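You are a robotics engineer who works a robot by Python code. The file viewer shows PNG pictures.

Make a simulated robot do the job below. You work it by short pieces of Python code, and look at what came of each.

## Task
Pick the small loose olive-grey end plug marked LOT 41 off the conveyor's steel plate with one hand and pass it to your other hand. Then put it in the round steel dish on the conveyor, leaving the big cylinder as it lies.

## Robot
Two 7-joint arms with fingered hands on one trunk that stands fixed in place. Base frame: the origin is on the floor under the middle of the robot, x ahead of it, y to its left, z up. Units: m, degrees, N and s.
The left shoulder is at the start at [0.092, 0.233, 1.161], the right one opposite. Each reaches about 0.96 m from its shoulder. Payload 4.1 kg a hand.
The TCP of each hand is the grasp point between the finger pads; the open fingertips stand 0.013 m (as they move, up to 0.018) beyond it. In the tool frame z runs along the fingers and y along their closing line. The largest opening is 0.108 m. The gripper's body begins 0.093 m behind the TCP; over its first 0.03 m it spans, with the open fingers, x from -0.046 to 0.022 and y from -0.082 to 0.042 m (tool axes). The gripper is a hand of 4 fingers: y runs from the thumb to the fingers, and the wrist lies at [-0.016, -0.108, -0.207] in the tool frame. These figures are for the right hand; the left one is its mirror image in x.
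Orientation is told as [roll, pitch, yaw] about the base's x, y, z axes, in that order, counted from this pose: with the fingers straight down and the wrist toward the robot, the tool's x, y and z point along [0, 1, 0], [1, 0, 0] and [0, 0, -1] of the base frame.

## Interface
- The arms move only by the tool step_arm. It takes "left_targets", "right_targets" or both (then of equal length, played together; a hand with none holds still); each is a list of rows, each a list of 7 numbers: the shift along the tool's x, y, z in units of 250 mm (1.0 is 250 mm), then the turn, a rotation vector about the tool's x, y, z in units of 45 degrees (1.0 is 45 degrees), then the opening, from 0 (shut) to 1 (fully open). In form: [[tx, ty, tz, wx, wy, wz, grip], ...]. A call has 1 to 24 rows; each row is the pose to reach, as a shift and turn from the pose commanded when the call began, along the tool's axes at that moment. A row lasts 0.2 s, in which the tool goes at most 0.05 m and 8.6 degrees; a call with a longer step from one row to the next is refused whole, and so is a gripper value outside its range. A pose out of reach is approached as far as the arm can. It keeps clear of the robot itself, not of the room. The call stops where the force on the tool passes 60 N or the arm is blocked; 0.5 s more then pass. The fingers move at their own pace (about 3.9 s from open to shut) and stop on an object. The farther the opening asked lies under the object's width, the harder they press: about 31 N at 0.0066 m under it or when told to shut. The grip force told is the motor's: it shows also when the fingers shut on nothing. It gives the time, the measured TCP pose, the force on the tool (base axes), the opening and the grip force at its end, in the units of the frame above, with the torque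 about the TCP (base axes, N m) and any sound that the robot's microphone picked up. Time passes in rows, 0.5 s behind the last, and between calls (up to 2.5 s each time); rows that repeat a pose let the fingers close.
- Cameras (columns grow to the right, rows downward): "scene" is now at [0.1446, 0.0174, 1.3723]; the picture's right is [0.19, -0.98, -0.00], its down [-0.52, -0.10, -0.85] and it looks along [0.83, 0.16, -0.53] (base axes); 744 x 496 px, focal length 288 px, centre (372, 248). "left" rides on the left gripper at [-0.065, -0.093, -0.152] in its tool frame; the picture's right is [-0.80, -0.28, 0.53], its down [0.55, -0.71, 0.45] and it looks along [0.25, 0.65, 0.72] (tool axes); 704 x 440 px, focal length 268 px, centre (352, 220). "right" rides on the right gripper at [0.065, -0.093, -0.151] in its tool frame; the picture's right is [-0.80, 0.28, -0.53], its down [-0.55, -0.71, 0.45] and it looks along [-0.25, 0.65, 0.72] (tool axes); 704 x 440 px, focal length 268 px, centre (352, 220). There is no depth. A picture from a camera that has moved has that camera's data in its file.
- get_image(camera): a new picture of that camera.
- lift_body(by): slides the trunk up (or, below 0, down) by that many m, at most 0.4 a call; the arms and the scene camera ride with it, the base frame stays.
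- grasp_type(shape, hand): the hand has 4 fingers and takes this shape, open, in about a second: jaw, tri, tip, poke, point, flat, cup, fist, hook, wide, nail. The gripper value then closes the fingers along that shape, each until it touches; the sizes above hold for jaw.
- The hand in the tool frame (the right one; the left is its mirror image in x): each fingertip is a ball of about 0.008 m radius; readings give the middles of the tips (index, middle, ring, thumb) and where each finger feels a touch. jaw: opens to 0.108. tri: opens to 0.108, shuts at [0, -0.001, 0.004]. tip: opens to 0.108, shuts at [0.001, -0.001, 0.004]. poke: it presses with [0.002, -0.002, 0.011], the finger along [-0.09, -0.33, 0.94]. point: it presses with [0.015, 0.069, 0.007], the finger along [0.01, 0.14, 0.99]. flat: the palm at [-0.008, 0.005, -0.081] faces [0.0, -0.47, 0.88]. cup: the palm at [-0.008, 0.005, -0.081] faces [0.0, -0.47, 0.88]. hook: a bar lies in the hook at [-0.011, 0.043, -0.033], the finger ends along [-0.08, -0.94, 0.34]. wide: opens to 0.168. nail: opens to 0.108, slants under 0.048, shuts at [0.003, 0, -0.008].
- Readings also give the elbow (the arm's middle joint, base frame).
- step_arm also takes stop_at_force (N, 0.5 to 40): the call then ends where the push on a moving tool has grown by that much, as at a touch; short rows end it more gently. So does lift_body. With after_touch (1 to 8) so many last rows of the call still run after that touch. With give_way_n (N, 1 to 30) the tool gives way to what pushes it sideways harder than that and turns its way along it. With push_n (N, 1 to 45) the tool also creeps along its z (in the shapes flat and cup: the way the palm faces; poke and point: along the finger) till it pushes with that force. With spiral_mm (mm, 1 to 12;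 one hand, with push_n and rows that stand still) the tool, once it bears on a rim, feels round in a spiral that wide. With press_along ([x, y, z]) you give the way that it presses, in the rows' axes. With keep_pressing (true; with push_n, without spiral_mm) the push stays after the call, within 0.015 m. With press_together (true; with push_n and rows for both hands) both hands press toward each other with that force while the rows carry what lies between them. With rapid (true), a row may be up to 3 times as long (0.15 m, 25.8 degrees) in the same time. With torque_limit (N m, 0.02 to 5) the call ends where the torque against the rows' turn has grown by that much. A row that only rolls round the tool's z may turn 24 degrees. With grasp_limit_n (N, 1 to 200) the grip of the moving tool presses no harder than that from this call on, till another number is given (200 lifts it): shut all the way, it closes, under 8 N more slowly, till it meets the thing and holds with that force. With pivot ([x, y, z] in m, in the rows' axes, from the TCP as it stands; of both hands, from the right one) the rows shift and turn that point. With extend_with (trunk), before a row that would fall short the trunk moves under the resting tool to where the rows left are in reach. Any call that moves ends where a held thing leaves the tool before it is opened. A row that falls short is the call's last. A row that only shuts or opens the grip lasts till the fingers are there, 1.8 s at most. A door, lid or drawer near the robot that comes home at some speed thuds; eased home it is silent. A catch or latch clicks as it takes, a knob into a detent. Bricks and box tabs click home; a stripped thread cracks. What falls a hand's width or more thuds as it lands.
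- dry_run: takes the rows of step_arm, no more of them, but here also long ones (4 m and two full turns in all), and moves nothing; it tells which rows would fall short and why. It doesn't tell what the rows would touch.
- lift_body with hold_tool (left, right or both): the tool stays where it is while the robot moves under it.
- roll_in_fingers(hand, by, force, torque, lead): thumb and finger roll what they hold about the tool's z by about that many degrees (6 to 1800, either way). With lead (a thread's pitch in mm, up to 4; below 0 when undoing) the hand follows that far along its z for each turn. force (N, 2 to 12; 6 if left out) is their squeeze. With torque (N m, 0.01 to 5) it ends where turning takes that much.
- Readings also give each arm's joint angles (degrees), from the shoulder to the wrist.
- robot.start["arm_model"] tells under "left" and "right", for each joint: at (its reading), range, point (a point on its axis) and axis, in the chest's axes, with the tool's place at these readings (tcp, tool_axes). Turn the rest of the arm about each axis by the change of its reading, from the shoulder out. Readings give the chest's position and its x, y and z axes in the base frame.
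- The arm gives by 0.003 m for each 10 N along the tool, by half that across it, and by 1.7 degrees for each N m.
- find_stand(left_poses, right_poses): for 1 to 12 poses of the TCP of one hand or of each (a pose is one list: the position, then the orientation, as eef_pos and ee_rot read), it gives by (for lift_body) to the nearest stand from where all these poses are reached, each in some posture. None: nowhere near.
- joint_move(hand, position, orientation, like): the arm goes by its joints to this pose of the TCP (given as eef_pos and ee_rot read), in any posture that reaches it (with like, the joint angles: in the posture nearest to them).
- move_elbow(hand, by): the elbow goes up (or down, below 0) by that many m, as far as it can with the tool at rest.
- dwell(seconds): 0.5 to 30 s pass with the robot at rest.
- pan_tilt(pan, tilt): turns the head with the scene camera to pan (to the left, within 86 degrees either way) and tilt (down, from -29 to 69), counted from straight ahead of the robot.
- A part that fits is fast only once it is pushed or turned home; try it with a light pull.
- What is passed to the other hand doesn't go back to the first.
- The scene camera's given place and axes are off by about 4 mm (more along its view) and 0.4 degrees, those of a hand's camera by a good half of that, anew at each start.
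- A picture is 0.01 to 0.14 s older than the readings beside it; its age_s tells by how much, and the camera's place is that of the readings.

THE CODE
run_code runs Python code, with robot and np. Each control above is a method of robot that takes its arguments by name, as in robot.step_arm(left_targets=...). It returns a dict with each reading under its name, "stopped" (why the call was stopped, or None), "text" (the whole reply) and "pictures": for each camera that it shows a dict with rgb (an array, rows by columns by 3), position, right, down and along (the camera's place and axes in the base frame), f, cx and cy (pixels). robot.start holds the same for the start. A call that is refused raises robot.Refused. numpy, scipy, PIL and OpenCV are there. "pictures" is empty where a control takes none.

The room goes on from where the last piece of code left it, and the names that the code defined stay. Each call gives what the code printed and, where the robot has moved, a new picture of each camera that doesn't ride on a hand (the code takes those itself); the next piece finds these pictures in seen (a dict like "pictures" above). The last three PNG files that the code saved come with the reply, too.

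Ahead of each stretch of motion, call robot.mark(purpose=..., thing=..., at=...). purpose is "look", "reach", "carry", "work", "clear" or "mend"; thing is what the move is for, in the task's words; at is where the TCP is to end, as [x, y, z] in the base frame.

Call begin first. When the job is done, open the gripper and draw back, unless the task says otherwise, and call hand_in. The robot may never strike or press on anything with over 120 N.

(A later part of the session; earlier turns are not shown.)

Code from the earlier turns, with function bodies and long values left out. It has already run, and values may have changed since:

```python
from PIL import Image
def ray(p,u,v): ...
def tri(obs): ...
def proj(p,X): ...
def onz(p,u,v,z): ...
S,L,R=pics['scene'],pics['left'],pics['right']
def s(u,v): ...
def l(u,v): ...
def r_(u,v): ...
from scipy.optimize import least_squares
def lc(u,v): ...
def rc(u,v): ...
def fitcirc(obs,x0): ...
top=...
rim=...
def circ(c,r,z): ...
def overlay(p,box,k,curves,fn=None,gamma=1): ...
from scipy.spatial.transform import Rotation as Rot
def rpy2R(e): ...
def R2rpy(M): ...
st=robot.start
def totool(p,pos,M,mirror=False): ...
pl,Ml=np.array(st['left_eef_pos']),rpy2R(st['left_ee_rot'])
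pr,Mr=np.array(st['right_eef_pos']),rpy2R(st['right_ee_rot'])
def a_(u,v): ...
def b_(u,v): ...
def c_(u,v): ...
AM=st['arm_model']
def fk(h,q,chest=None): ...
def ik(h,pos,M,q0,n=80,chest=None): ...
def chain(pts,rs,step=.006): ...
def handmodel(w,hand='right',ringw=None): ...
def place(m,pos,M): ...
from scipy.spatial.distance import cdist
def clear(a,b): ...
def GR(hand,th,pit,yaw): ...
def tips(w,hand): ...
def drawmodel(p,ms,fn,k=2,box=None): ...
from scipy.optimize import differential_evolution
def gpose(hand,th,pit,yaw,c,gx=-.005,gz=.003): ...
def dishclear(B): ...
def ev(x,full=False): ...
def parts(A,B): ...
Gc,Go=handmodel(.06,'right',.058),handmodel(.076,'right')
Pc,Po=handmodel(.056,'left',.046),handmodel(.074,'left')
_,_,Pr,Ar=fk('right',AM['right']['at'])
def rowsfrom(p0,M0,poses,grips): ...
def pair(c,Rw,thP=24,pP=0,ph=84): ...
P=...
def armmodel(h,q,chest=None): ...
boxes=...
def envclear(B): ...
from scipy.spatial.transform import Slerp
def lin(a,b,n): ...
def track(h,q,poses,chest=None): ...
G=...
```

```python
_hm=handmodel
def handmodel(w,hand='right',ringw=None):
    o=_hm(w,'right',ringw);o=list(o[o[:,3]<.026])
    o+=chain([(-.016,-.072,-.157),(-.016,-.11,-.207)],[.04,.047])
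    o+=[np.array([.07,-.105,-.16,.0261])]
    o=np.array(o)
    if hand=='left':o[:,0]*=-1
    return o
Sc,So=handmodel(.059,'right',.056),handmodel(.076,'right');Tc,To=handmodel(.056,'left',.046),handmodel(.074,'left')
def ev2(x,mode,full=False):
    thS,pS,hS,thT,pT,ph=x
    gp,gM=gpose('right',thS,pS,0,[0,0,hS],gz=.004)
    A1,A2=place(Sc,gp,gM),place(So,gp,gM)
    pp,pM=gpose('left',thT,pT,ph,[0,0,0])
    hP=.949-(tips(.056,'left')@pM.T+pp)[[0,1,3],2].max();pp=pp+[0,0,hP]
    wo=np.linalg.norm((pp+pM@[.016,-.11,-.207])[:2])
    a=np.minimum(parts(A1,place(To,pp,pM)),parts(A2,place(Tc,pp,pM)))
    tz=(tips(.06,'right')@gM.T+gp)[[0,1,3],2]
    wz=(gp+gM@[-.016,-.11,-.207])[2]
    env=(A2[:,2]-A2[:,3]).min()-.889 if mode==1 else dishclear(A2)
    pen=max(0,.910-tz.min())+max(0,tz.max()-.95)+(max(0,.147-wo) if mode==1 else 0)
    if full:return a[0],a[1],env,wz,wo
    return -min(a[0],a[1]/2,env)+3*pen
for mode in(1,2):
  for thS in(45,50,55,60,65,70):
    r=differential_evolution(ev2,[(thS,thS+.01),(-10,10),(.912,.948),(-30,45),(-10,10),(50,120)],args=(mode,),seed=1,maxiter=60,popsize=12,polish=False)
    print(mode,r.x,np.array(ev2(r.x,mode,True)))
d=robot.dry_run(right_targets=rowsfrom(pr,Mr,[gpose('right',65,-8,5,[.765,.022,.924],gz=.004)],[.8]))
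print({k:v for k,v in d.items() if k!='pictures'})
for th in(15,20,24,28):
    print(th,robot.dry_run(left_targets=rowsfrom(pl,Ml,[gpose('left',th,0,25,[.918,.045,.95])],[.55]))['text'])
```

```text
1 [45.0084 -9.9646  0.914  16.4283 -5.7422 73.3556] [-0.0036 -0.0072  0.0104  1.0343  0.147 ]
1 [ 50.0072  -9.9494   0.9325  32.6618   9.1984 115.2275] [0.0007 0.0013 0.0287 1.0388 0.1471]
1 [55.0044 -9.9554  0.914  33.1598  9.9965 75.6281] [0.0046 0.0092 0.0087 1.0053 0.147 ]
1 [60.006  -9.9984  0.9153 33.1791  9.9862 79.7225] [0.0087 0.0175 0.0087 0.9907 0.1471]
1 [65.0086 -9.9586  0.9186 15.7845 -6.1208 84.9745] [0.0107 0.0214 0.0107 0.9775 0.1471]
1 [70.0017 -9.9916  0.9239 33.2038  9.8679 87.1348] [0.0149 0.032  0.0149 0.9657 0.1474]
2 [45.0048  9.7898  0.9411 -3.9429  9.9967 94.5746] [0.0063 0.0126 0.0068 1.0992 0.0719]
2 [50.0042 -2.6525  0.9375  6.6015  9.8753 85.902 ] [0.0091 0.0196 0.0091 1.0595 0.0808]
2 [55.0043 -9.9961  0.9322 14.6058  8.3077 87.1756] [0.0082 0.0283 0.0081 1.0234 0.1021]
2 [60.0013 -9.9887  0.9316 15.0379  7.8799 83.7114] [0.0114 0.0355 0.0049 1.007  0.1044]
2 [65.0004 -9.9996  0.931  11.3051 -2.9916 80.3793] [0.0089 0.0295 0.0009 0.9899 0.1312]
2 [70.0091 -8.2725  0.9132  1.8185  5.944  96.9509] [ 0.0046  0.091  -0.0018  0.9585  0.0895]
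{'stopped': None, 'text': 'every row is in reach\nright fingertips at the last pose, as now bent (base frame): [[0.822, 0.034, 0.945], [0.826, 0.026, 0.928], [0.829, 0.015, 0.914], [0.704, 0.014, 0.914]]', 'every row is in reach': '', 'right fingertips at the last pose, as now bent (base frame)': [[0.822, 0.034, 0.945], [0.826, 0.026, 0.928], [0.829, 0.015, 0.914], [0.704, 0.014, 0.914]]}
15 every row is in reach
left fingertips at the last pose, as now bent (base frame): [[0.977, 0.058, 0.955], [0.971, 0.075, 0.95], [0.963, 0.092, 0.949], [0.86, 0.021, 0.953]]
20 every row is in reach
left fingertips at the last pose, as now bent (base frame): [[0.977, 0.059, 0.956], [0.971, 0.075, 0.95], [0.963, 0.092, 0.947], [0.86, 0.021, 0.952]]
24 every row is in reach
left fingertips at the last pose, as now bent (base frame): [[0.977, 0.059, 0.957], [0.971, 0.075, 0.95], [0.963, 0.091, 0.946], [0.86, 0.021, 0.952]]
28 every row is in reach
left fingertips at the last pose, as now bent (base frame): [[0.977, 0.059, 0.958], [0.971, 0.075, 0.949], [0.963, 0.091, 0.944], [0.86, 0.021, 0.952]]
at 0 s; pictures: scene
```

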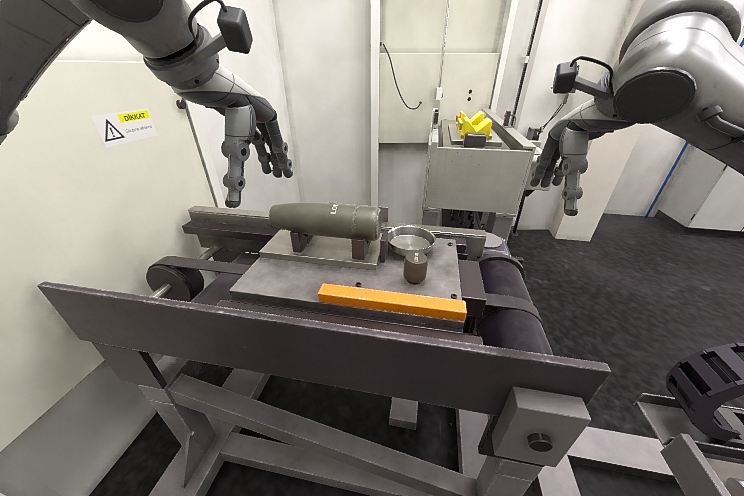

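```python
PLUG=np.array([.765,.022,.925])
def pair(c,Rw,thP=22,pP=0,ph=85):
    gp,gM=gpose('right',70,-8,0,[0,0,.924-.925],gz=.004)
    pp,pM=gpose('left',thP,pP,ph,[0,0,0])
    hP=.949-(tips(.056,'left')@pM.T+pp)[[0,1,3],2].max();pp=pp+[0,0,hP-.925]
    return (np.array(c)+Rw@gp,Rw@gM),(np.array(c)+Rw@pp,Rw@pM)
def swivel(h,q,pose,dz,chest=None):
    q=np.array(q,float);z0=fk(h,q,chest)[2][3,2]
    for _ in range(60):
        p,M,P,A=fk(h,q,chest)
        if abs(P[3,2]-z0)>=abs(dz):break
        J=np.r_[np.cross(A,p-P).T,A.T];n=np.linalg.svd(J)[2][-1]
        g=(np.cross(A[:3],P[3]-P[:3])[:,2]*n[:3]).sum()
        q,_=ik(h,*pose,q+3*n*np.sign(g*dz),chest=chest)
    return q
G0=gpose('right',70,-8,8,[.765,.022,.924],gz=.004)
qg=track('right',AM['right']['at'],lin((pr,Mr),G0,15))[0][-1]
for dz in(0,.05,.1,.15,.2):
    q=swivel('right',qg,G0,dz);print(dz,q.round(),fk('right',q)[2][3],envclear(armmodel('right',q)))
print(envclear(place(handmodel(.086),*G0)))
qg=swivel('right',qg,G0,.1)
for yaw in(-30,-45,-60):
  for roll in(0,-20,-40):
    Rw=Rot.from_euler('zx',[yaw,roll],degrees=True).as_matrix()
    G,P=pair([.76,0.02,1.08],Rw)
    qr=track('right',qg,lin(G0,G,10))[0][-1];ql=track('left',AM['left']['at'],lin((pl,Ml),P,10))[0][-1]
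    cs=[]
    for a in(-.1,0,.1):
        for b in(-.1,0,.1):
            A=armmodel('right',swivel('right',qr,G,a));B=armmodel('left',swivel('left',ql,P,b))
            cs.append(min(clear(A,B),clear(A,place(To,*P)),clear(B,place(So,*G))))
    print(yaw,roll,qr.round(),ql.round(),fk('right',qr)[2][3,2].round(2),fk('left',ql)[2][3,2].round(2),(np.array(cs)*1000).round(),min(envclear(place(To,*P)).values()))
print(parts(place(Sc,*G),place(To,*P)),parts(place(So,*G),place(Tc,*P)))
for yaw in(10,20,30,40):
    D=gpose('left',22,0,yaw,[.917,.045,.955]);q,e=ik('left',*D,ql);print(yaw,q.round(),e,envclear(place(handmodel(.085,'left'),*D)),envclear(armmodel('left',q)))
```

```text
0 [ 45.  25. -31.  84.  78. -34.  40.] [ 0.3747 -0.3473  0.9199] {'plate': 79, 'orange': 57, 'rail': 13, 'side': 41, 'roller': 61, 'block': 289, 'cyl': 287, 'dish': 222}
0.05 [ 52.  35. -48.  84.  88. -20.  44.] [ 0.3938 -0.3872  0.9741] {'plate': 78, 'orange': 56, 'rail': 34, 'side': 41, 'roller': 61, 'block': 289, 'cyl': 287, 'dish': 222}
0.1 [ 60.  40. -61.  85. 102. -10.  40.] [ 0.4104 -0.4025  1.0247] {'plate': 79, 'orange': 57, 'rail': 62, 'side': 41, 'roller': 61, 'block': 289, 'cyl': 287, 'dish': 222}
0.15 [ 67.  42. -69.  80. 140.  -8.   9.] [ 0.4258 -0.4011  1.0711] {'plate': 78, 'orange': 62, 'rail': 82, 'side': 39, 'roller': 59, 'block': 288, 'cyl': 285, 'dish': 222}
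0.2 [ 71.  42. -73.  76. 163. -11. -11.] [ 0.4325 -0.3956  1.0896] {'plate': 77, 'orange': 61, 'rail': 80, 'side': 38, 'roller': 59, 'block': 289, 'cyl': 287, 'dish': 223}
{'plate': 14, 'orange': 31, 'rail': 80, 'side': 30, 'roller': 58, 'block': 70, 'cyl': 86, 'dish': 16}
-30 0 [ 134.   19. -144.  107.  161.   54.   61.] [  93.   28.  -53.   68. -136.  104.  -73.] 1.41 1.21 [-15.  -9. -11. -15.  -9. -11. -15.  -9. -11.] 84
-30 -20 [ 144.    9. -144.  109.  161.   47.   56.] [  86.   35.  -46.   74. -127.   94.  -65.] 1.43 1.18 [-14. -10. -12. -14. -10. -12. -14. -10. -12.] 69
-30 -40 [ 157.  -11. -144.  114.  161.   39.   69.] [  76.   40.  -39.   79. -119.   82.  -59.] 1.4 1.13 [ -8. -12. -13.  -8. -12. -13.  -8. -12. -13.] 54
-45 0 [ 45.   5. -10. 107. 161.  72. -89.] [  90.   32.  -51.   73. -132.   95.  -84.] 0.89 1.2 [-24.  -8.  -5. -24.  -8.  -5. -24.  -8.  -5.] 81
-45 -20 [ 141.    9. -144.  112.  161.   61.   37.] [  81.   38.  -43.   78. -125.   85.  -77.] 1.42 1.16 [-15.  -4.  -9. -15.  -4.  -9. -15.  -4.  -9.] 66
-45 -40 [ 159.  -16. -144.  121.  161.   53.   58.] [  71.   42.  -36.   82. -119.   72.  -72.] 1.38 1.11 [ -7.  -7. -11.  -7.  -7. -11.  -7.  -7. -11.] 51
-60 0 [ 42. -17.  -2. 107. 143.  71. -96.] [  87.   36.  -48.   74. -128.   87.  -99.] 0.88 1.19 [-27.  -5.   6. -27.  -5.   6. -27.  -5.   6.] 80
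-60 -20 [  45.   -8.  -11.  106.  141.   76. -104.] [  77.   40.  -40.   79. -121.   75.  -93.] 0.89 1.14 [-14.   3.   2. -14.   3.   2. -14.   3.   2.] 66
-60 -40 [  50.    1.  -22.  104.  142.   82. -111.] [  66.   42.  -33.   82. -115.   62.  -89.] 0.91 1.08 [-3.  6. -0. -3.  6. -0. -3.  6. -0.] 49
(np.float64(0.011974217086146108), np.float64(0.02580600403543197)) (np.float64(0.018797113784192306), np.float64(0.02580600403543197))
10 [  87.   15.  -41.    8. -115.   49. -157.] 0.00015227016058775845 {'plate': 52, 'orange': 194, 'rail': 284, 'side': 145, 'roller': 201, 'block': 50, 'cyl': -1, 'dish': 21} {'plate': 195, 'orange': 164, 'rail': 180, 'side': 263, 'roller': 310, 'block': 137, 'cyl': 56, 'dish': 182}
20 [  86.   17.  -45.   18. -125.   52. -136.] 6.693849765432213e-05 {'plate': 52, 'orange': 196, 'rail': 278, 'side': 138, 'roller': 194, 'block': 42, 'cyl': 1, 'dish': 21} {'plate': 198, 'orange': 167, 'rail': 183, 'side': 238, 'roller': 285, 'block': 140, 'cyl': 65, 'dish': 179}
30 [  87.   16.  -48.   20. -132.   56. -120.] 0.0001654786775090423 {'plate': 52, 'orange': 194, 'rail': 274, 'side': 131, 'roller': 187, 'block': 33, 'cyl': 1, 'dish': 21} {'plate': 192, 'orange': 173, 'rail': 190, 'side': 219, 'roller': 264, 'block': 146, 'cyl': 77, 'dish': 173}
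40 [  89.   13.  -49.   16. -138.   59. -108.] 0.00015855949747553864 {'plate': 52, 'orange': 192, 'rail': 273, 'side': 125, 'roller': 181, 'block': 25, 'cyl': 4, 'dish': 21} {'plate': 185, 'orange': 170, 'rail': 200, 'side': 204, 'roller': 247, 'block': 153, 'cyl': 91, 'dish': 169}
at 0 s; pictures: none, as the robot has not moved
```

```python
Lc,Lo=handmodel(.058,'left',.05),handmodel(.074,'left');Rc,Ro=handmodel(.058,'right',.05),handmodel(.074,'right')
def plugclear(B):
    r=np.hypot(B[:,0],B[:,1]);return np.hypot(np.maximum(0,r-.029),np.maximum(0,np.maximum(.9-B[:,2],B[:,2]-.958)))-B[:,3]
def ev3(x,full=False):
    thG,pG,hG,thP,pP,hP,ph=x
    gp,gM=gpose('left',thG,pG,0,[0,0,hG],gz=.004);pp,pM=gpose('right',thP,pP,ph,[0,0,hP],gz=.004)
    A2=place(Lo,gp,gM);B2=place(Ro,pp,pM)
    c=min(clear(place(Lc,gp,gM),B2),clear(A2,place(Rc,pp,pM)))
    tz=np.r_[(tips(.06,'left')@gM.T+gp)[[0,1,3],2],(tips(.06,'right')@pM.T+pp)[[0,1,3],2]]
    wg=gp+gM@[.016,-.11,-.207];wp=pp+pM@[-.016,-.11,-.207]
    wd=np.linalg.norm(wg-wp);wo=np.linalg.norm(wp[:2]);low=(A2[:,2]-A2[:,3]).min()-.889;dc=dishclear(B2)
    pen=max(0,.910-tz.min())+max(0,tz.max()-.951)+max(0,.163-wo)+max(0,.26-wd)+max(0,.007-low)+max(0,.007-dc)+max(0,.99-wg[2])+max(0,1.0-wp[2])
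    return (c,wd,wo,low,dc,wg[2],wp[2],pen) if full else -c+3*pen
for a in range(-180,180,45):
    r=differential_evolution(ev3,[(-75,75),(-12,12),(.91,.95),(-75,75),(-12,12),(.91,.95),(a,a+45)],seed=2,maxiter=90,popsize=14,polish=False)
    print(a,r.x.round(3),np.array(ev3(r.x,True)))
```

```text
-180 [   0.271  -11.845    0.943  -55.531   -6.907    0.918 -136.314] [0.0024 0.3723 0.209  0.0385 0.007  1.127  1.0323 0.    ]
-135 [  -6.121  -11.969    0.943  -67.464   -5.933    0.929 -110.421] [0.0035 0.3939 0.2247 0.0378 0.0071 1.1261 1.0079 0.    ]
-90 [ 10.79  -11.963   0.941 -74.909   8.767   0.946 -69.877] [0.0025 0.337  0.2238 0.036  0.0075 1.1186 1.0276 0.    ]
-45 [ 59.884  -9.791   0.914  53.937   6.827   0.944 -30.41 ] [0.0023 0.3071 0.2012 0.0071 0.0072 0.9903 1.0717 0.    ]
0 [-74.529  11.995   0.944 -61.111  -6.522   0.923  36.872] [0.0035 0.2931 0.217  0.023  0.007  1.0325 1.0214 0.    ]
45 [ 74.898   9.611   0.933 -29.358 -11.744   0.941  64.772] [0.001  0.3213 0.1738 0.0078 0.0241 0.9952 1.1038 0.    ]
90 [  8.728  11.974   0.941 -74.867   0.04    0.94   90.009] [0.0158 0.2601 0.2289 0.0336 0.0073 1.1659 1.0054 0.    ]
135 [ 59.598  -9.742   0.914 -40.2     2.161   0.949 161.87 ] [0.004  0.4087 0.1645 0.007  0.024  0.9913 1.1214 0.    ]
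at 0 s; pictures: none, as the robot has not moved
```

```python
def pair(c,Rw,thP=3,pP=-8,ph=81,thG=70):
    gp,gM=gpose('right',thG,-8,0,[0,0,.924-.925],gz=.004)
    pp,pM=gpose('left',thP,pP,ph,[0,0,0])
    hP=.949-(tips(.056,'left')@pM.T+pp)[[0,1,3],2].max();pp=pp+[0,0,hP-.925]
    return (np.array(c)+Rw@gp,Rw@gM),(np.array(c)+Rw@pp,Rw@pM)
for thP,pP,ph in((0,-8,80),(5,-8,82),(10,-6,83),(10,-4,83),(15,-2,84)):
    G,P=pair([0,0,.925],np.eye(3),thP,pP,ph)
    print('==',thP,pP,ph,np.array(parts(place(Sc,*G),place(To,*P))),np.array(parts(place(So,*G),place(Tc,*P))),(tips(.056,'left')@P[1].T+P[0])[:,2])
    for yaw in(-10,0,10):
        D=gpose('left',thP,pP,yaw,[.915,.042,.952]);w=D[0]+D[1]@[.016,-.11,-.207];e=envclear(place(handmodel(.085,'left'),*D));print('  dish',yaw,np.linalg.norm(w-[.091,.2337,1.16]).round(3),e['cyl'],e['dish'],e['block'])
    for yaw,roll in((-45,-20),(-60,-20),(-45,-40),(-60,-40),(-70,-30)):
        Rw=Rot.from_euler('zx',[yaw,roll],degrees=True).as_matrix()
        G,P=pair([.75,0.0,1.08],Rw,thP,pP,ph)
        qr=track('right',AM['right']['at'],lin((pr,Mr),G,10))[0][-1];ql=track('left',AM['left']['at'],lin((pl,Ml),P,10))[0][-1]
        cs=[]
        for a in(-.1,.1):
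            for b in(-.1,0,.1):
                A=armmodel('right',swivel('right',qr,G,a));B=armmodel('left',swivel('left',ql,P,b))
                cs.append(min(clear(A,B),clear(A,place(To,*P)),clear(B,place(So,*G))))
        print('  ',yaw,roll,qr.round(),ql.round(),fk('right',qr)[2][3,2].round(2),fk('left',ql)[2][3,2].round(2),(np.array(cs)*1000).round(),min(envclear(place(To,*P)).values()))
```

```text
== 0 -8 80 [0.0103 0.0515] [0.0131 0.0515] [0.9489 0.949  0.953  0.9411]
  dish -10 0.708 31 18 51
  dish 0 0.709 38 18 60
  dish 10 0.716 41 18 62
   -45 -20 [ 61.  29. -55. 106.  -6. -83. 123.] [  92.   30.  -52.   67. -127.   96.  -92.] 1.0 1.21 [-21.  10.  28. -21.  10.  28.] 93
   -60 -20 [ 66.  25. -64. 101. -13. -98. 134.] [  88.   34.  -49.   74. -127.   88. -102.] 1.02 1.19 [-21.  14.  34. -21.  14.  34.] 95
   -45 -40 [ 68.  30. -63. 105.  -3. -89. 111.] [  83.   36.  -44.   74. -120.   86.  -85.] 1.05 1.17 [-7. 22. 29. -7. 22. 29.] 78
   -60 -40 [ 71.  26. -71.  99. -14. -99. 121.] [  78.   39.  -41.   80. -122.   76.  -96.] 1.05 1.14 [-1. 28. 37. -1. 28. 37.] 79
   -70 -30 [  71.   22.  -72.   94.  -17. -107.  134.] [  80.   39.  -43.   80. -124.   76. -107.] 1.05 1.15 [-6. 28. 43. -6. 28. 43.] 91
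== 5 -8 82 [0.0114 0.0415] [0.0143 0.0415] [0.949  0.9474 0.9498 0.9401]
  dish -10 0.707 20 18 49
  dish 0 0.705 28 18 58
  dish 10 0.708 32 17 60
   -45 -20 [ 61.  29. -55. 106.  -6. -83. 123.] [  90.   32.  -50.   70. -128.   95.  -87.] 1.0 1.2 [-25.   4.  19. -25.   4.  19.] 91
   -60 -20 [ 66.  25. -64. 101. -13. -98. 134.] [  86.   35.  -48.   77. -128.   86.  -97.] 1.02 1.18 [-22.   9.  25. -22.   9.  25.] 92
   -45 -40 [ 68.  30. -63. 105.  -3. -89. 111.] [  81.   37.  -43.   77. -121.   84.  -80.] 1.05 1.16 [-9. 14. 16. -9. 14. 16.] 77
   -60 -40 [ 71.  26. -71.  99. -14. -99. 121.] [  76.   40.  -40.   82. -122.   74.  -91.] 1.05 1.13 [-4. 22. 24. -4. 22. 24.] 77
   -70 -30 [  71.   22.  -72.   94.  -17. -107.  134.] [  78.   39.  -42.   82. -124.   73. -103.] 1.05 1.14 [-5. 22. 34. -5. 22. 34.] 88
== 10 -6 83 [0.0114 0.0352] [0.0164 0.0352] [0.949  0.9458 0.9466 0.9415]
  dish -10 0.714 10 19 48
  dish 0 0.708 17 19 56
  dish 10 0.707 23 19 56
   -45 -20 [ 61.  29. -55. 106.  -6. -83. 123.] [  88.   33.  -48.   73. -128.   93.  -83.] 1.0 1.19 [-21.   3.  10. -21.   3.  10.] 89
   -60 -20 [ 66.  25. -64. 101. -13. -98. 134.] [  84.   37.  -46.   78. -126.   83.  -95.] 1.02 1.17 [-21.   7.  19. -21.   7.  19.] 90
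   -45 -40 [ 68.  30. -63. 105.  -3. -89. 111.] [  78.   38.  -41.   79. -121.   81.  -77.] 1.05 1.14 [-8. 10.  6. -8. 10.  6.] 75
   -60 -40 [ 71.  26. -71.  99. -14. -99. 121.] [  73.   40.  -38.   83. -121.   71.  -89.] 1.05 1.12 [-3. 16. 14. -3. 16. 14.] 73
   -70 -30 [  71.   22.  -72.   94.  -17. -107.  134.] [  75.   40.  -40.   82. -122.   70. -102.] 1.05 1.13 [-6. 19. 25. -6. 19. 25.] 85
== 10 -4 83 [0.0124 0.0408] [0.0166 0.0408] [0.949  0.9457 0.9466 0.944 ]
  dish -10 0.721 12 20 48
  dish 0 0.715 18 20 57
  dish 10 0.713 23 20 56
   -45 -20 [ 61.  29. -55. 106.  -6. -83. 123.] [  88.   33.  -48.   72. -126.   92.  -84.] 1.0 1.19 [-15.   8.  14. -15.   8.  14.] 88
   -60 -20 [ 66.  25. -64. 101. -13. -98. 134.] [  84.   37.  -45.   76. -124.   83.  -97.] 1.02 1.17 [-17.  11.  24. -17.  11.  24.] 89
   -45 -40 [ 68.  30. -63. 105.  -3. -89. 111.] [  78.   39.  -41.   78. -119.   80.  -78.] 1.05 1.14 [-2. 15. 11. -2. 15. 11.] 74
   -60 -40 [ 71.  26. -71.  99. -14. -99. 121.] [  73.   40.  -38.   81. -119.   70.  -91.] 1.05 1.12 [ 1. 22. 20.  1. 22. 20.] 72
   -70 -30 [  71.   22.  -72.   94.  -17. -107.  134.] [  76.   40.  -39.   80. -119.   71. -104.] 1.05 1.13 [-4. 23. 31. -4. 23. 31.] 84
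== 15 -2 84 [0.0125 0.0353] [0.018  0.0353] [0.949  0.9441 0.9433 0.9453]
  dish -10 0.728 4 22 46
  dish 0 0.718 8 21 55
  dish 10 0.713 14 21 52
   -45 -20 [ 61.  29. -55. 106.  -6. -83. 123.] [  86.   35.  -46.   75. -125.   90.  -80.] 1.0 1.18 [-14.   5.   5. -14.   5.   5.] 87
   -60 -20 [ 66.  25. -64. 101. -13. -98. 134.] [  81.   38.  -43.   78. -123.   80.  -94.] 1.02 1.16 [-14.  10.  15. -14.  10.  15.] 87
   -45 -40 [ 68.  30. -63. 105.  -3. -89. 111.] [  76.   39.  -39.   80. -119.   77.  -75.] 1.05 1.13 [-3.  6.  2. -3.  6.  2.] 71
   -60 -40 [ 71.  26. -71.  99. -14. -99. 121.] [  71.   41.  -36.   82. -117.   67.  -89.] 1.05 1.1 [-1. 17. 11. -1. 17. 11.] 69
   -70 -30 [  71.   22.  -72.   94.  -17. -107.  134.] [  73.   40.  -38.   80. -117.   68. -103.] 1.05 1.12 [-5. 20. 23. -5. 20. 23.] 79
at 0 s; pictures: none, as the robot has not moved
```

```python
last=st
def cur(h):return np.array(last[h+'_eef_pos']),rpy2R(last[h+'_ee_rot'])
def chest():return np.array(last['chest position']),np.array(last['chest axes']).T
def ease(n):
    t=np.linspace(0,1,n+1)[1:];return .3*t+.7*(3*t**2-2*t**3)
def path(a,b,n,via=None,rot=(0,1)):
    sl=Slerp([0,1],Rot.from_matrix([a[1],b[1]]));out=[]
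    for t in ease(n):
        pts=[a[0]]+[np.array(v) for v in (via or [])]+[b[0]]
        while len(pts)>1:pts=[p*(1-t)+q*t for p,q in zip(pts[:-1],pts[1:])]
        out.append((pts[0],sl(np.clip((t-rot[0])/(rot[1]-rot[0]),0,1)).as_matrix()))
    return out
def mk(h,poses,g):
    g=[g]*len(poses) if np.isscalar(g) else g
    return rowsfrom(*cur(h),poses,g)
def do(**k):
    global last
    r=robot.step_arm(**k);last={**last,**r};print(r['text']);return r
def snap(c):return robot.get_image(camera=c)['pictures'][c]
G0=gpose('right',70,-8,8,[.765,.022,.924],gz=.004)
PRE=(G0[0]-.055*G0[1][:,2]+[0,0,.04],G0[1])
pa=path(cur('right'),PRE,14)
rows=mk('right',pa,.8)
print(robot.dry_run(right_targets=rows)['text'])
print([min(envclear(place(handmodel(.1),*p)).values()) for p in pa])
robot.mark(purpose='reach',thing='end plug marked LOT 41',at=[float(v) for v in G0[0]])
do(right_targets=rows)
R1=snap('right')
cv=[circ([.765,.0217],.0268,.9584),circ([.765,.0217],.03,.905),circ([.765,.0217],.022,.889),circ([.921,.045],.074,.928)]
overlay(R1,(0,0,704,440),2,cv,'r.png',gamma=.8)
q=last['right_joint angles'];print(envclear(armmodel('right',q,chest())))
q2=track('right',q,lin(cur('right'),G0,5),chest())[0][-1];print(q2,envclear(armmodel('right',q2,chest())))
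```

```text
every row is in reach
right fingertips at the last pose, as now bent (base frame): [[0.826, -0.016, 1.004], [0.83, -0.022, 0.986], [0.834, -0.032, 0.971], [0.709, -0.04, 0.973]]
[273, 263, 249, 229, 206, 182, 159, 136, 115, 97, 82, 71, 63, 53]
time: 4.0
left_eef_pos: [0.5047, 0.2415, 1.2324]
left_ee_rot: [-0.2, 0.1, 0.0]
left_ft_force: [0.4, -0.6, -0.2]
left_wrist_torque: [0.01, -0.02, -0.03]
left_opening: 0.1076
left_finger_force: 0.2
left_shape: jaw
left_fingertips: [[-0.0095, 0.0618, 0.0036], [0.0094, 0.0625, 0.0041], [0.0284, 0.0618, -0.0002], [0.0075, -0.061, 0.0016]]
left_joint angles: [86.9, 74.6, -32.6, 109.4, -93.3, 106.7, -127.6]
left_elbow: [0.3122, 0.528, 1.2669]
right_eef_pos: [0.7686, -0.031, 0.9895]
right_ee_rot: [69.9, -7.8, 7.9]
right_ft_force: [0.6, -0.5, 0.9]
right_wrist_torque: [0.0, -0.02, 0.03]
right_opening: 0.0886
right_finger_force: 0.1
right_shape: jaw
right_fingertips: [[0.0087, 0.0511, 0.0041], [-0.0094, 0.0511, 0.0047], [-0.0288, 0.0525, -0.0001], [-0.0057, -0.0514, 0.0021]]
right_joint angles: [46.2, 31.1, -25.6, 88.9, 80.7, -40.2, 43.4]
right_elbow: [0.3769, -0.3822, 0.9407]
right joints allow a turn about the tool's z of: [120.0, -70.0]
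trunk travel left (down, up): [-0.648, 0.292]
chest position: [0.0042, 0.0004, 1.1412]
chest axes: [[1.0, 0.0, -0.0042], [0.0, 1.0, -0.0006], [0.0042, 0.0006, 1.0]]
head pan, tilt: [10.7, 32.0]
{'plate': 160, 'orange': 137, 'rail': 41, 'side': 120, 'roller': 112, 'block': 344, 'cyl': 337, 'dish': 275}
[ 44.7238  24.3581 -29.3713  83.766   77.606  -35.2442  39.4148] {'plate': 79, 'orange': 58, 'rail': 12, 'side': 40, 'roller': 61, 'block': 289, 'cyl': 286, 'dish': 222}
at 4 s; pictures: scene, r.png
```

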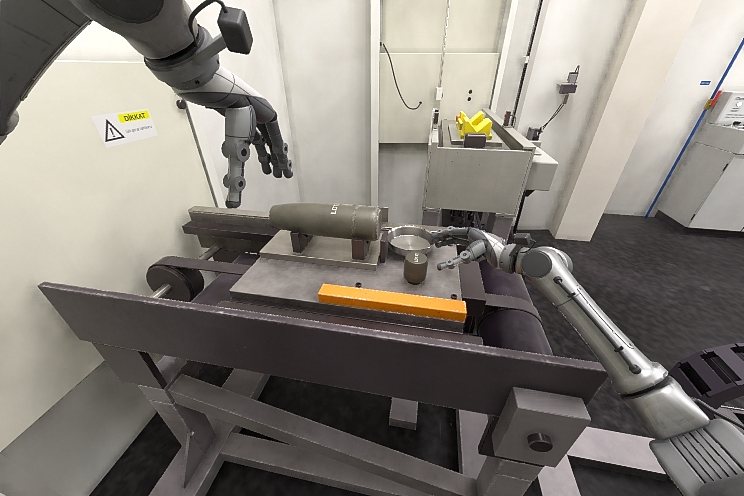

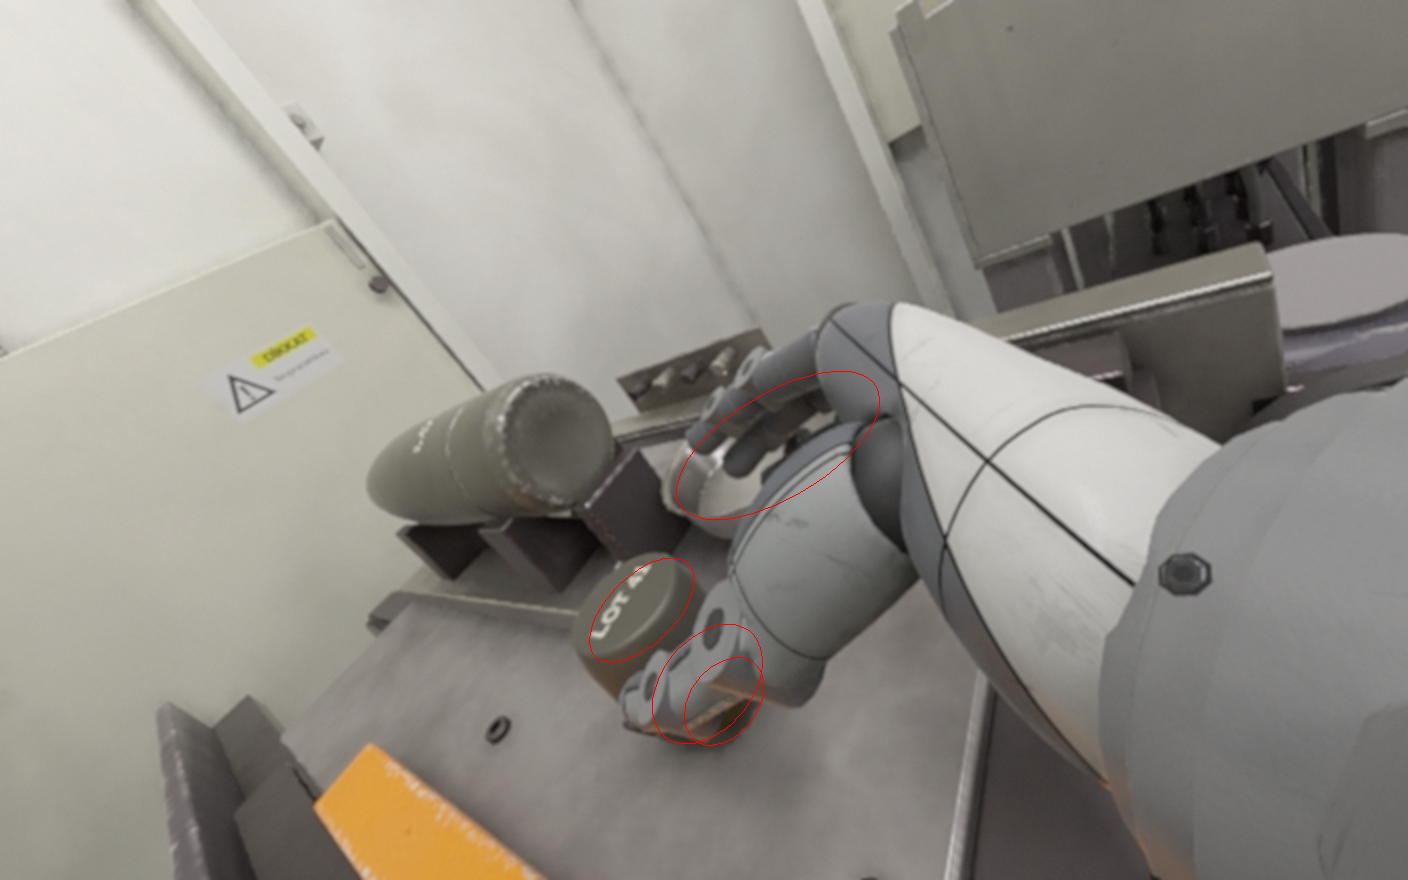

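```python
overlay(R1,(230,190,400,390),7,[],'r.png',gamma=.65)
S1=snap('scene');L1=snap('left')
def tipballs(h):
    p,M=cur(h);return np.c_[np.array(last[h+'_fingertips'])@M.T+p,[.008]*4]
drawmodel(S1,[tipballs('right'),armmodel('right',last['right_joint angles'],chest())[:22]],'s.png',4,(390,200,744,480))
drawmodel(L1,[tipballs('right'),armmodel('right',last['right_joint angles'],chest())[:22]],'l.png',4,(400,20,704,320))
print((proj(R1,tipballs('right')[:,:3])-[230,190])*7)
```

```text
[[ 868.0137  199.9741]
 [ 986.1715  286.0204]
 [1137.9126  347.8976]
 [ 671.0352 1161.0564]]
at 4 s; pictures: r.png, s.png, l.png
```

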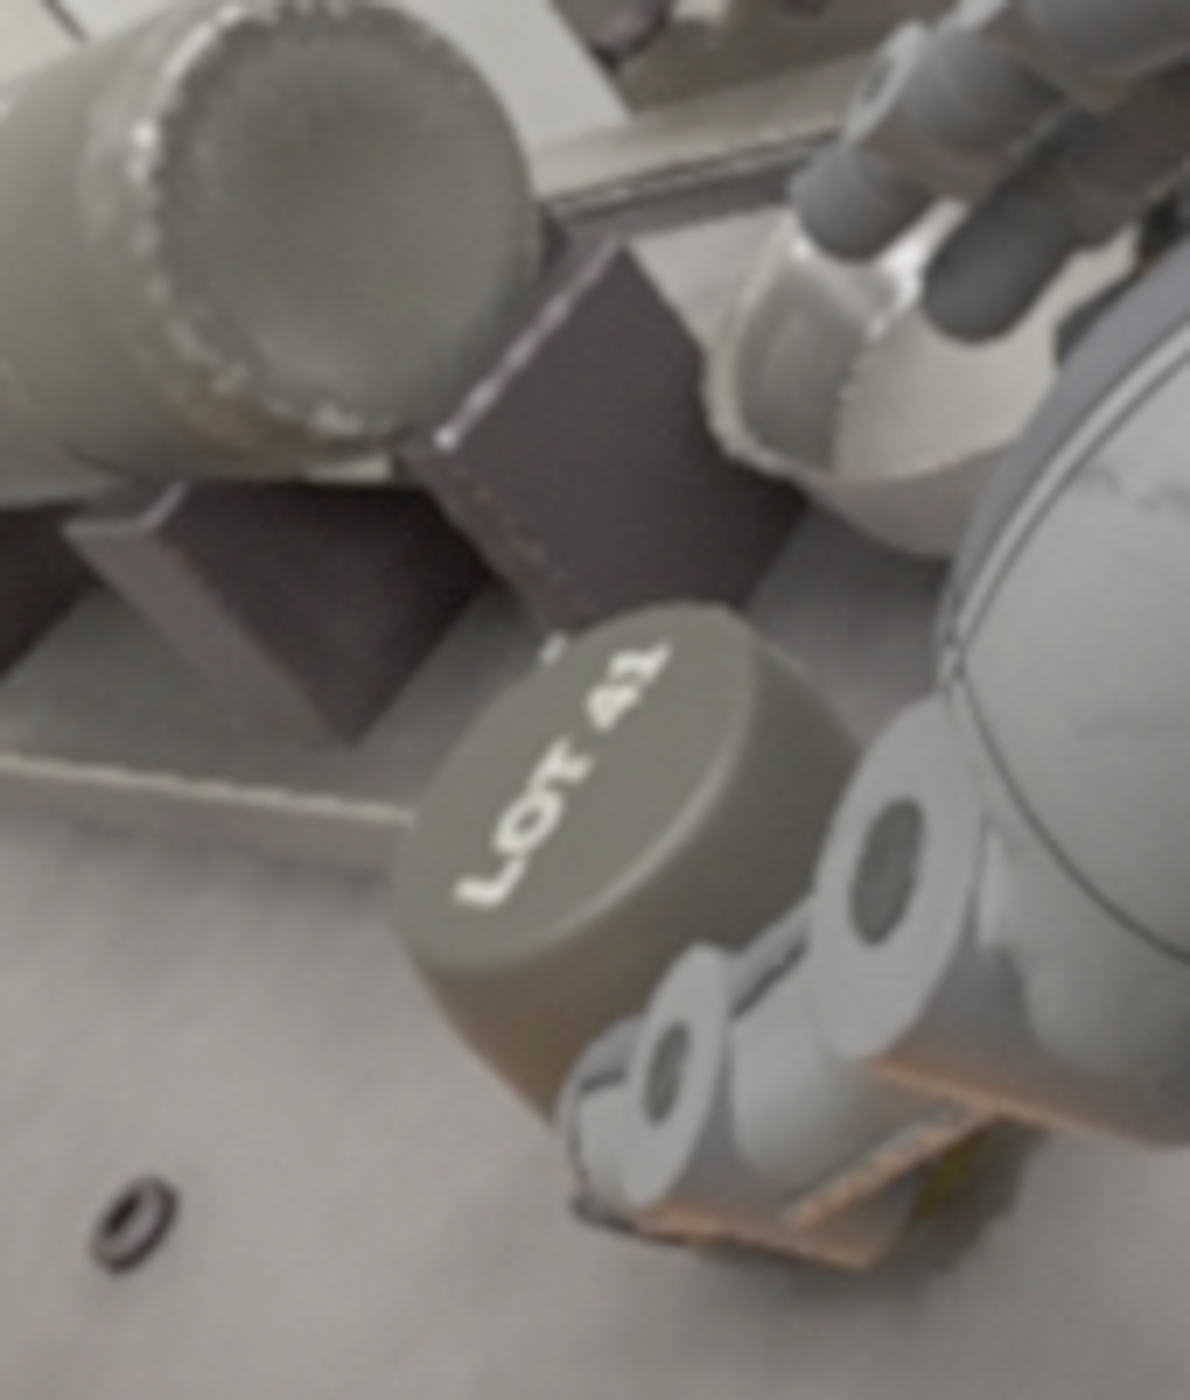

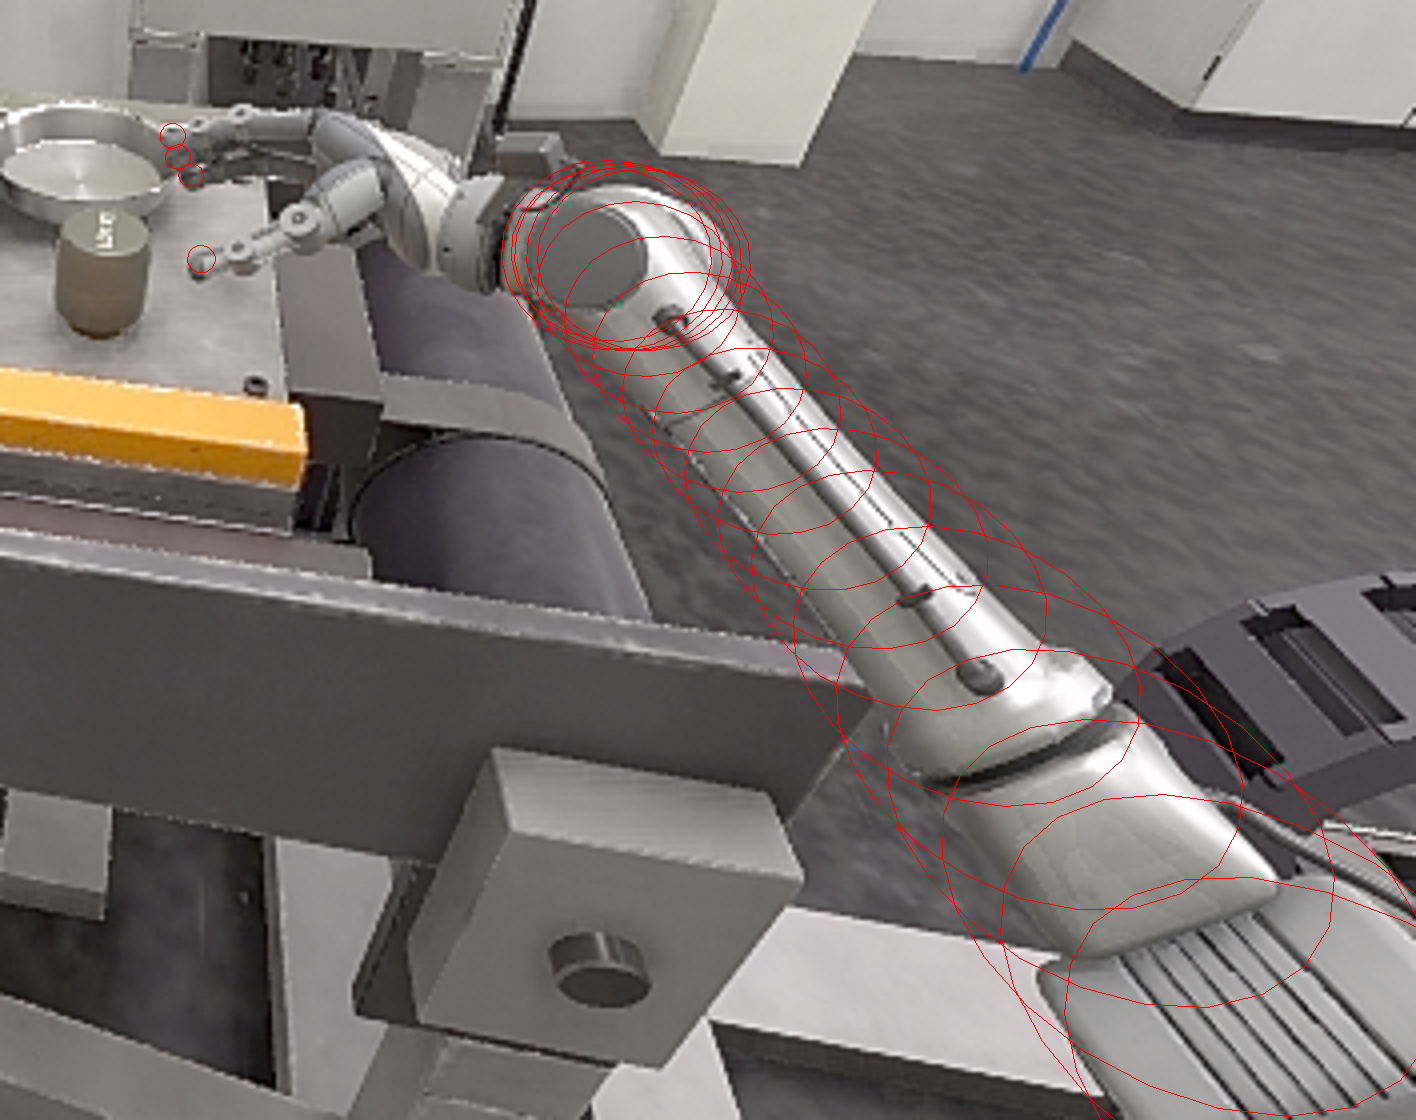

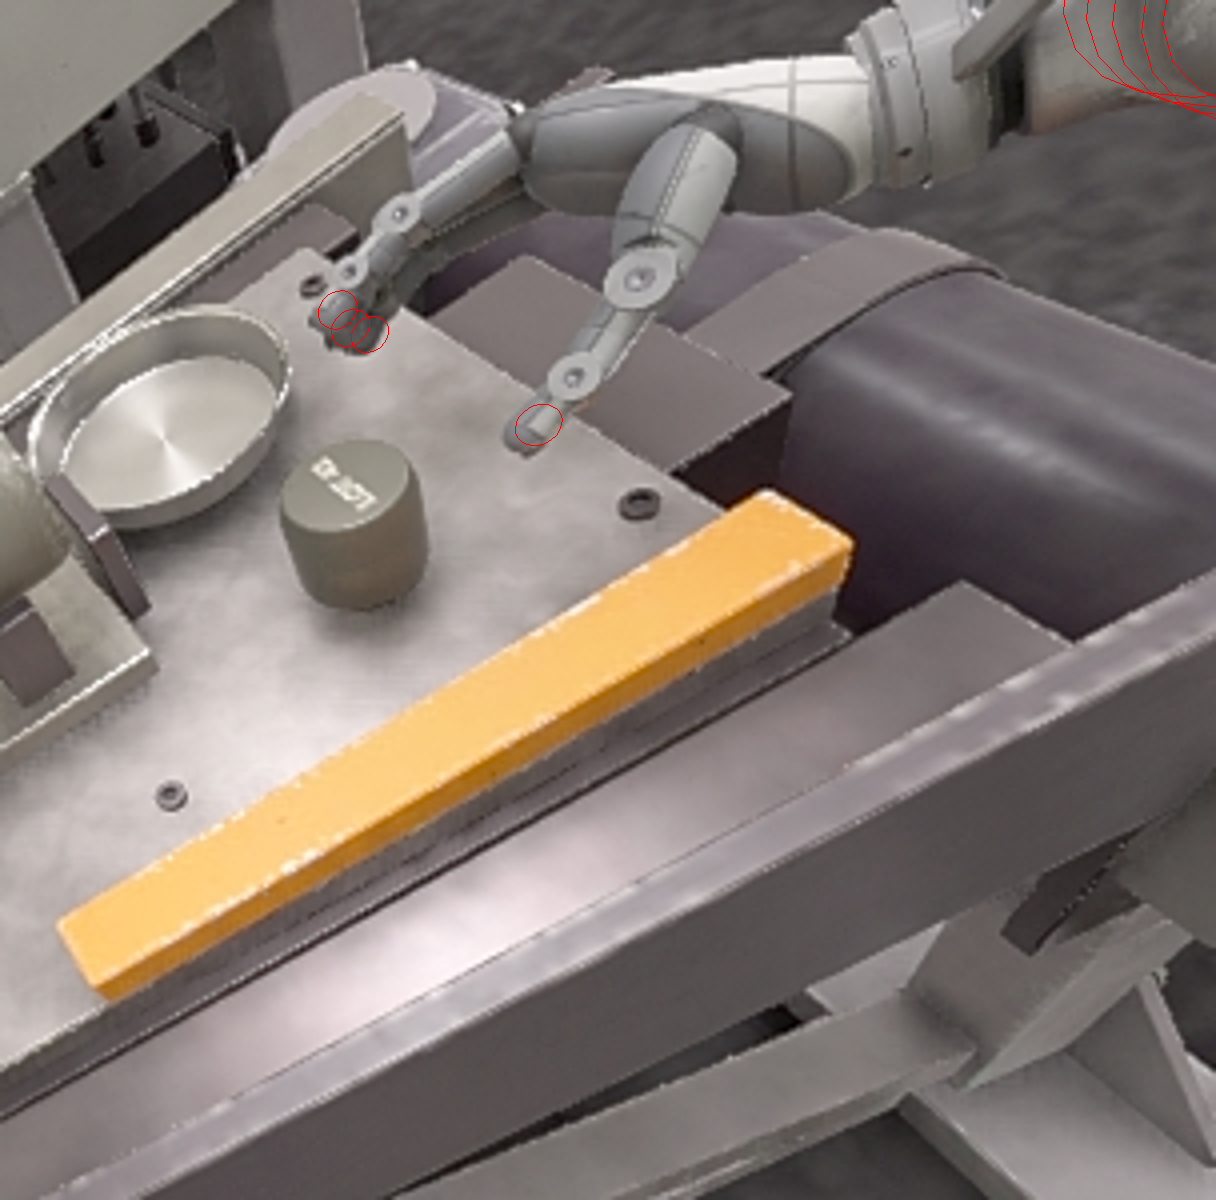

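```python
def adj(p,d):
    q=dict(p);B=np.stack([p['right'],p['down'],p['along']],1)
    q['position']=p['position']+B@d[:3];B=B@Rot.from_rotvec(d[3:6]).as_matrix()
    q['right'],q['down'],q['along']=B.T;return q
def r1(u,v):return(R1,230+u/7,190+v/7)
def r1h(u,v):return(R1,u/2,v/2)
def s1(u,v):return(S1,390+u/4,200+v/4)
def l1(u,v):return(L1,400+u/4,20+v/4)
for p,k in((S,0),(S1,0),(L,1),(L1,1),(R,2),(R1,2)):p['k']=k
PTS={'bolt nr':[s(911,848),l1(638,501),r_(414,517)],'bolt fr':[s(882,433),l1(313,285),r_(559,337)],'bolt nm':[s(148,754),l1(171,793),r_(90,336),r1(126,1216)],
'dishc':[s(558,425),lc(412,402),rc(772,408)],'block':[s(362,403),lc(298,575),rc(198,222),r1(443,442)],'blockfar':[rc(412,103),r1(618,240),lc(205,462)],
'plate':[s(922,397),lc(695,15),r_(586,327)],'orange':[s(995,885),l(1186,286),r_(405,570)],'orangeL':[(S,323,284),l(830,501),r1h(372,743)],
'farrail':[s(1165,372),l(1003,97),r_(678,356),r1h(1272,277)],'ipdisc':[l1(574,378),s1(238,250),r1(668,1072)],'mcpdisc':[l1(640,279),s1(298,216),r1(888,872)],'dip':[l1(349,272),r1(878,82)],
'railL':[(S,43,281.5),r1h(166,703)],'railR':[(S,608,364),r_(627,858)],'sign':[(S,133,116),r1h(283,348)],'knob':[(S,181,104),r1h(377,285),l(182,387)],'cylend':[r1(345,215),r_(291,160)]}
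tb=tipballs('right')[:,:3]
KN=[(tb[0],r1(855,203)),(tb[1],r1(978,288)),(tb[0],s1(173,137)),(tb[1],s1(179,159)),(tb[2],s1(193,178)),(tb[0],l1(335,311))]
top2=top+[r1(*a) for a in[(403,880),(450,775),(560,660),(680,603),(745,635),(748,720),(680,840),(570,930),(470,965),(420,945)]]
rim2=rim+[r1(*a) for a in[(715,380),(745,290),(760,462),(860,485),(960,465)]]
def res(x):
    D=x[:18].reshape(3,6);o=[x[:18]/np.r_[[.004]*2,.006,[.007]*3,[.0025]*3,[.004]*3,[.0025]*3,[.004]*3]]
    C={id(p):adj(p,D[p['k']]) for p in(S,S1,L,L1,R,R1)}
    for i,ob in enumerate(PTS.values()):
        for p,u,v in ob:o.append((proj(C[id(p)],x[26+3*i:29+3*i])-[u,v])/.6)
    for X,(p,u,v) in KN:o.append((proj(C[id(p)],X)-[u,v])/1.)
    for c,ob,sg in((x[18:22],top2,.001),(x[22:26],rim2,.002)):
        o.append([(np.linalg.norm(onz(C[id(p)],u,v,c[2])[:2]-c[:2])-c[3])/sg for p,u,v in ob])
    return np.concatenate(o)
x0=np.r_[np.zeros(18),.765,.022,.958,.027,.92,.045,.928,.074,np.concatenate([tri(o)[0] for o in PTS.values()])]
r=least_squares(res,x0,loss='soft_l1',x_scale=.003);x=r.x;CAL=x[:18].reshape(3,6)
print(np.sqrt(np.mean(r.fun**2)),CAL,'\ntop',x[18:22],'rim',x[22:26])
for i,k in enumerate(PTS):print(k,x[26+3*i:29+3*i])
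c=x[18:22];DISH=x[22:26].copy();TOP=c.copy()
cv=[circ(c,c[3],c[2]),circ(c,.03,c[2]-.053),circ(c,.022,c[2]-.07)]
ims=[overlay(adj(S,CAL[0]),(395,245,435,295),12,cv,gamma=.6),overlay(adj(L,CAL[1]),(465,125,515,180),12,cv,gamma=.6),overlay(adj(R1,CAL[2]),(275,265,395,385),6,cv,gamma=.6)]
W=Image.new('RGB',(1800,740));xx=0
for a in ims:W.paste(a,(xx,0));xx+=a.width
W.save('o.png')
```

```text
0.743040226489068 [[ 0.0004  0.0002  0.0044  0.0052 -0.0031  0.0021]
 [-0.0007  0.0001 -0.0007  0.0011  0.0026  0.0001]
 [ 0.001   0.0002 -0.006   0.0016  0.0008 -0.0001]] 
top [0.7608 0.0227 0.9646 0.0265] rim [0.9146 0.0463 0.9352 0.0736]
bolt nr [ 0.7089 -0.0763  0.8993]
bolt fr [ 0.9596 -0.0776  0.8968]
bolt nm [0.7094 0.1624 0.9   ]
dishc [0.9153 0.0461 0.9067]
block [0.822  0.1122 0.9689]
blockfar [0.8777 0.1117 0.9683]
plate [ 0.9954 -0.0949  0.8953]
orange [ 0.6653 -0.0947  0.9243]
orangeL [0.6688 0.2405 0.9217]
farrail [ 1.0681 -0.2071  0.8766]
ipdisc [ 0.717  -0.0534  0.992 ]
mcpdisc [ 0.7244 -0.0851  1.0111]
dip [ 0.8196 -0.0286  1.0164]
railL [0.5603 0.9532 0.9102]
railR [ 0.563  -0.3452  0.9025]
sign [1.0274 0.9947 1.2373]
knob [1.2368 0.983  1.2533]
cylend [0.8508 0.1349 1.0053]
at 4 s; pictures: o.png
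```

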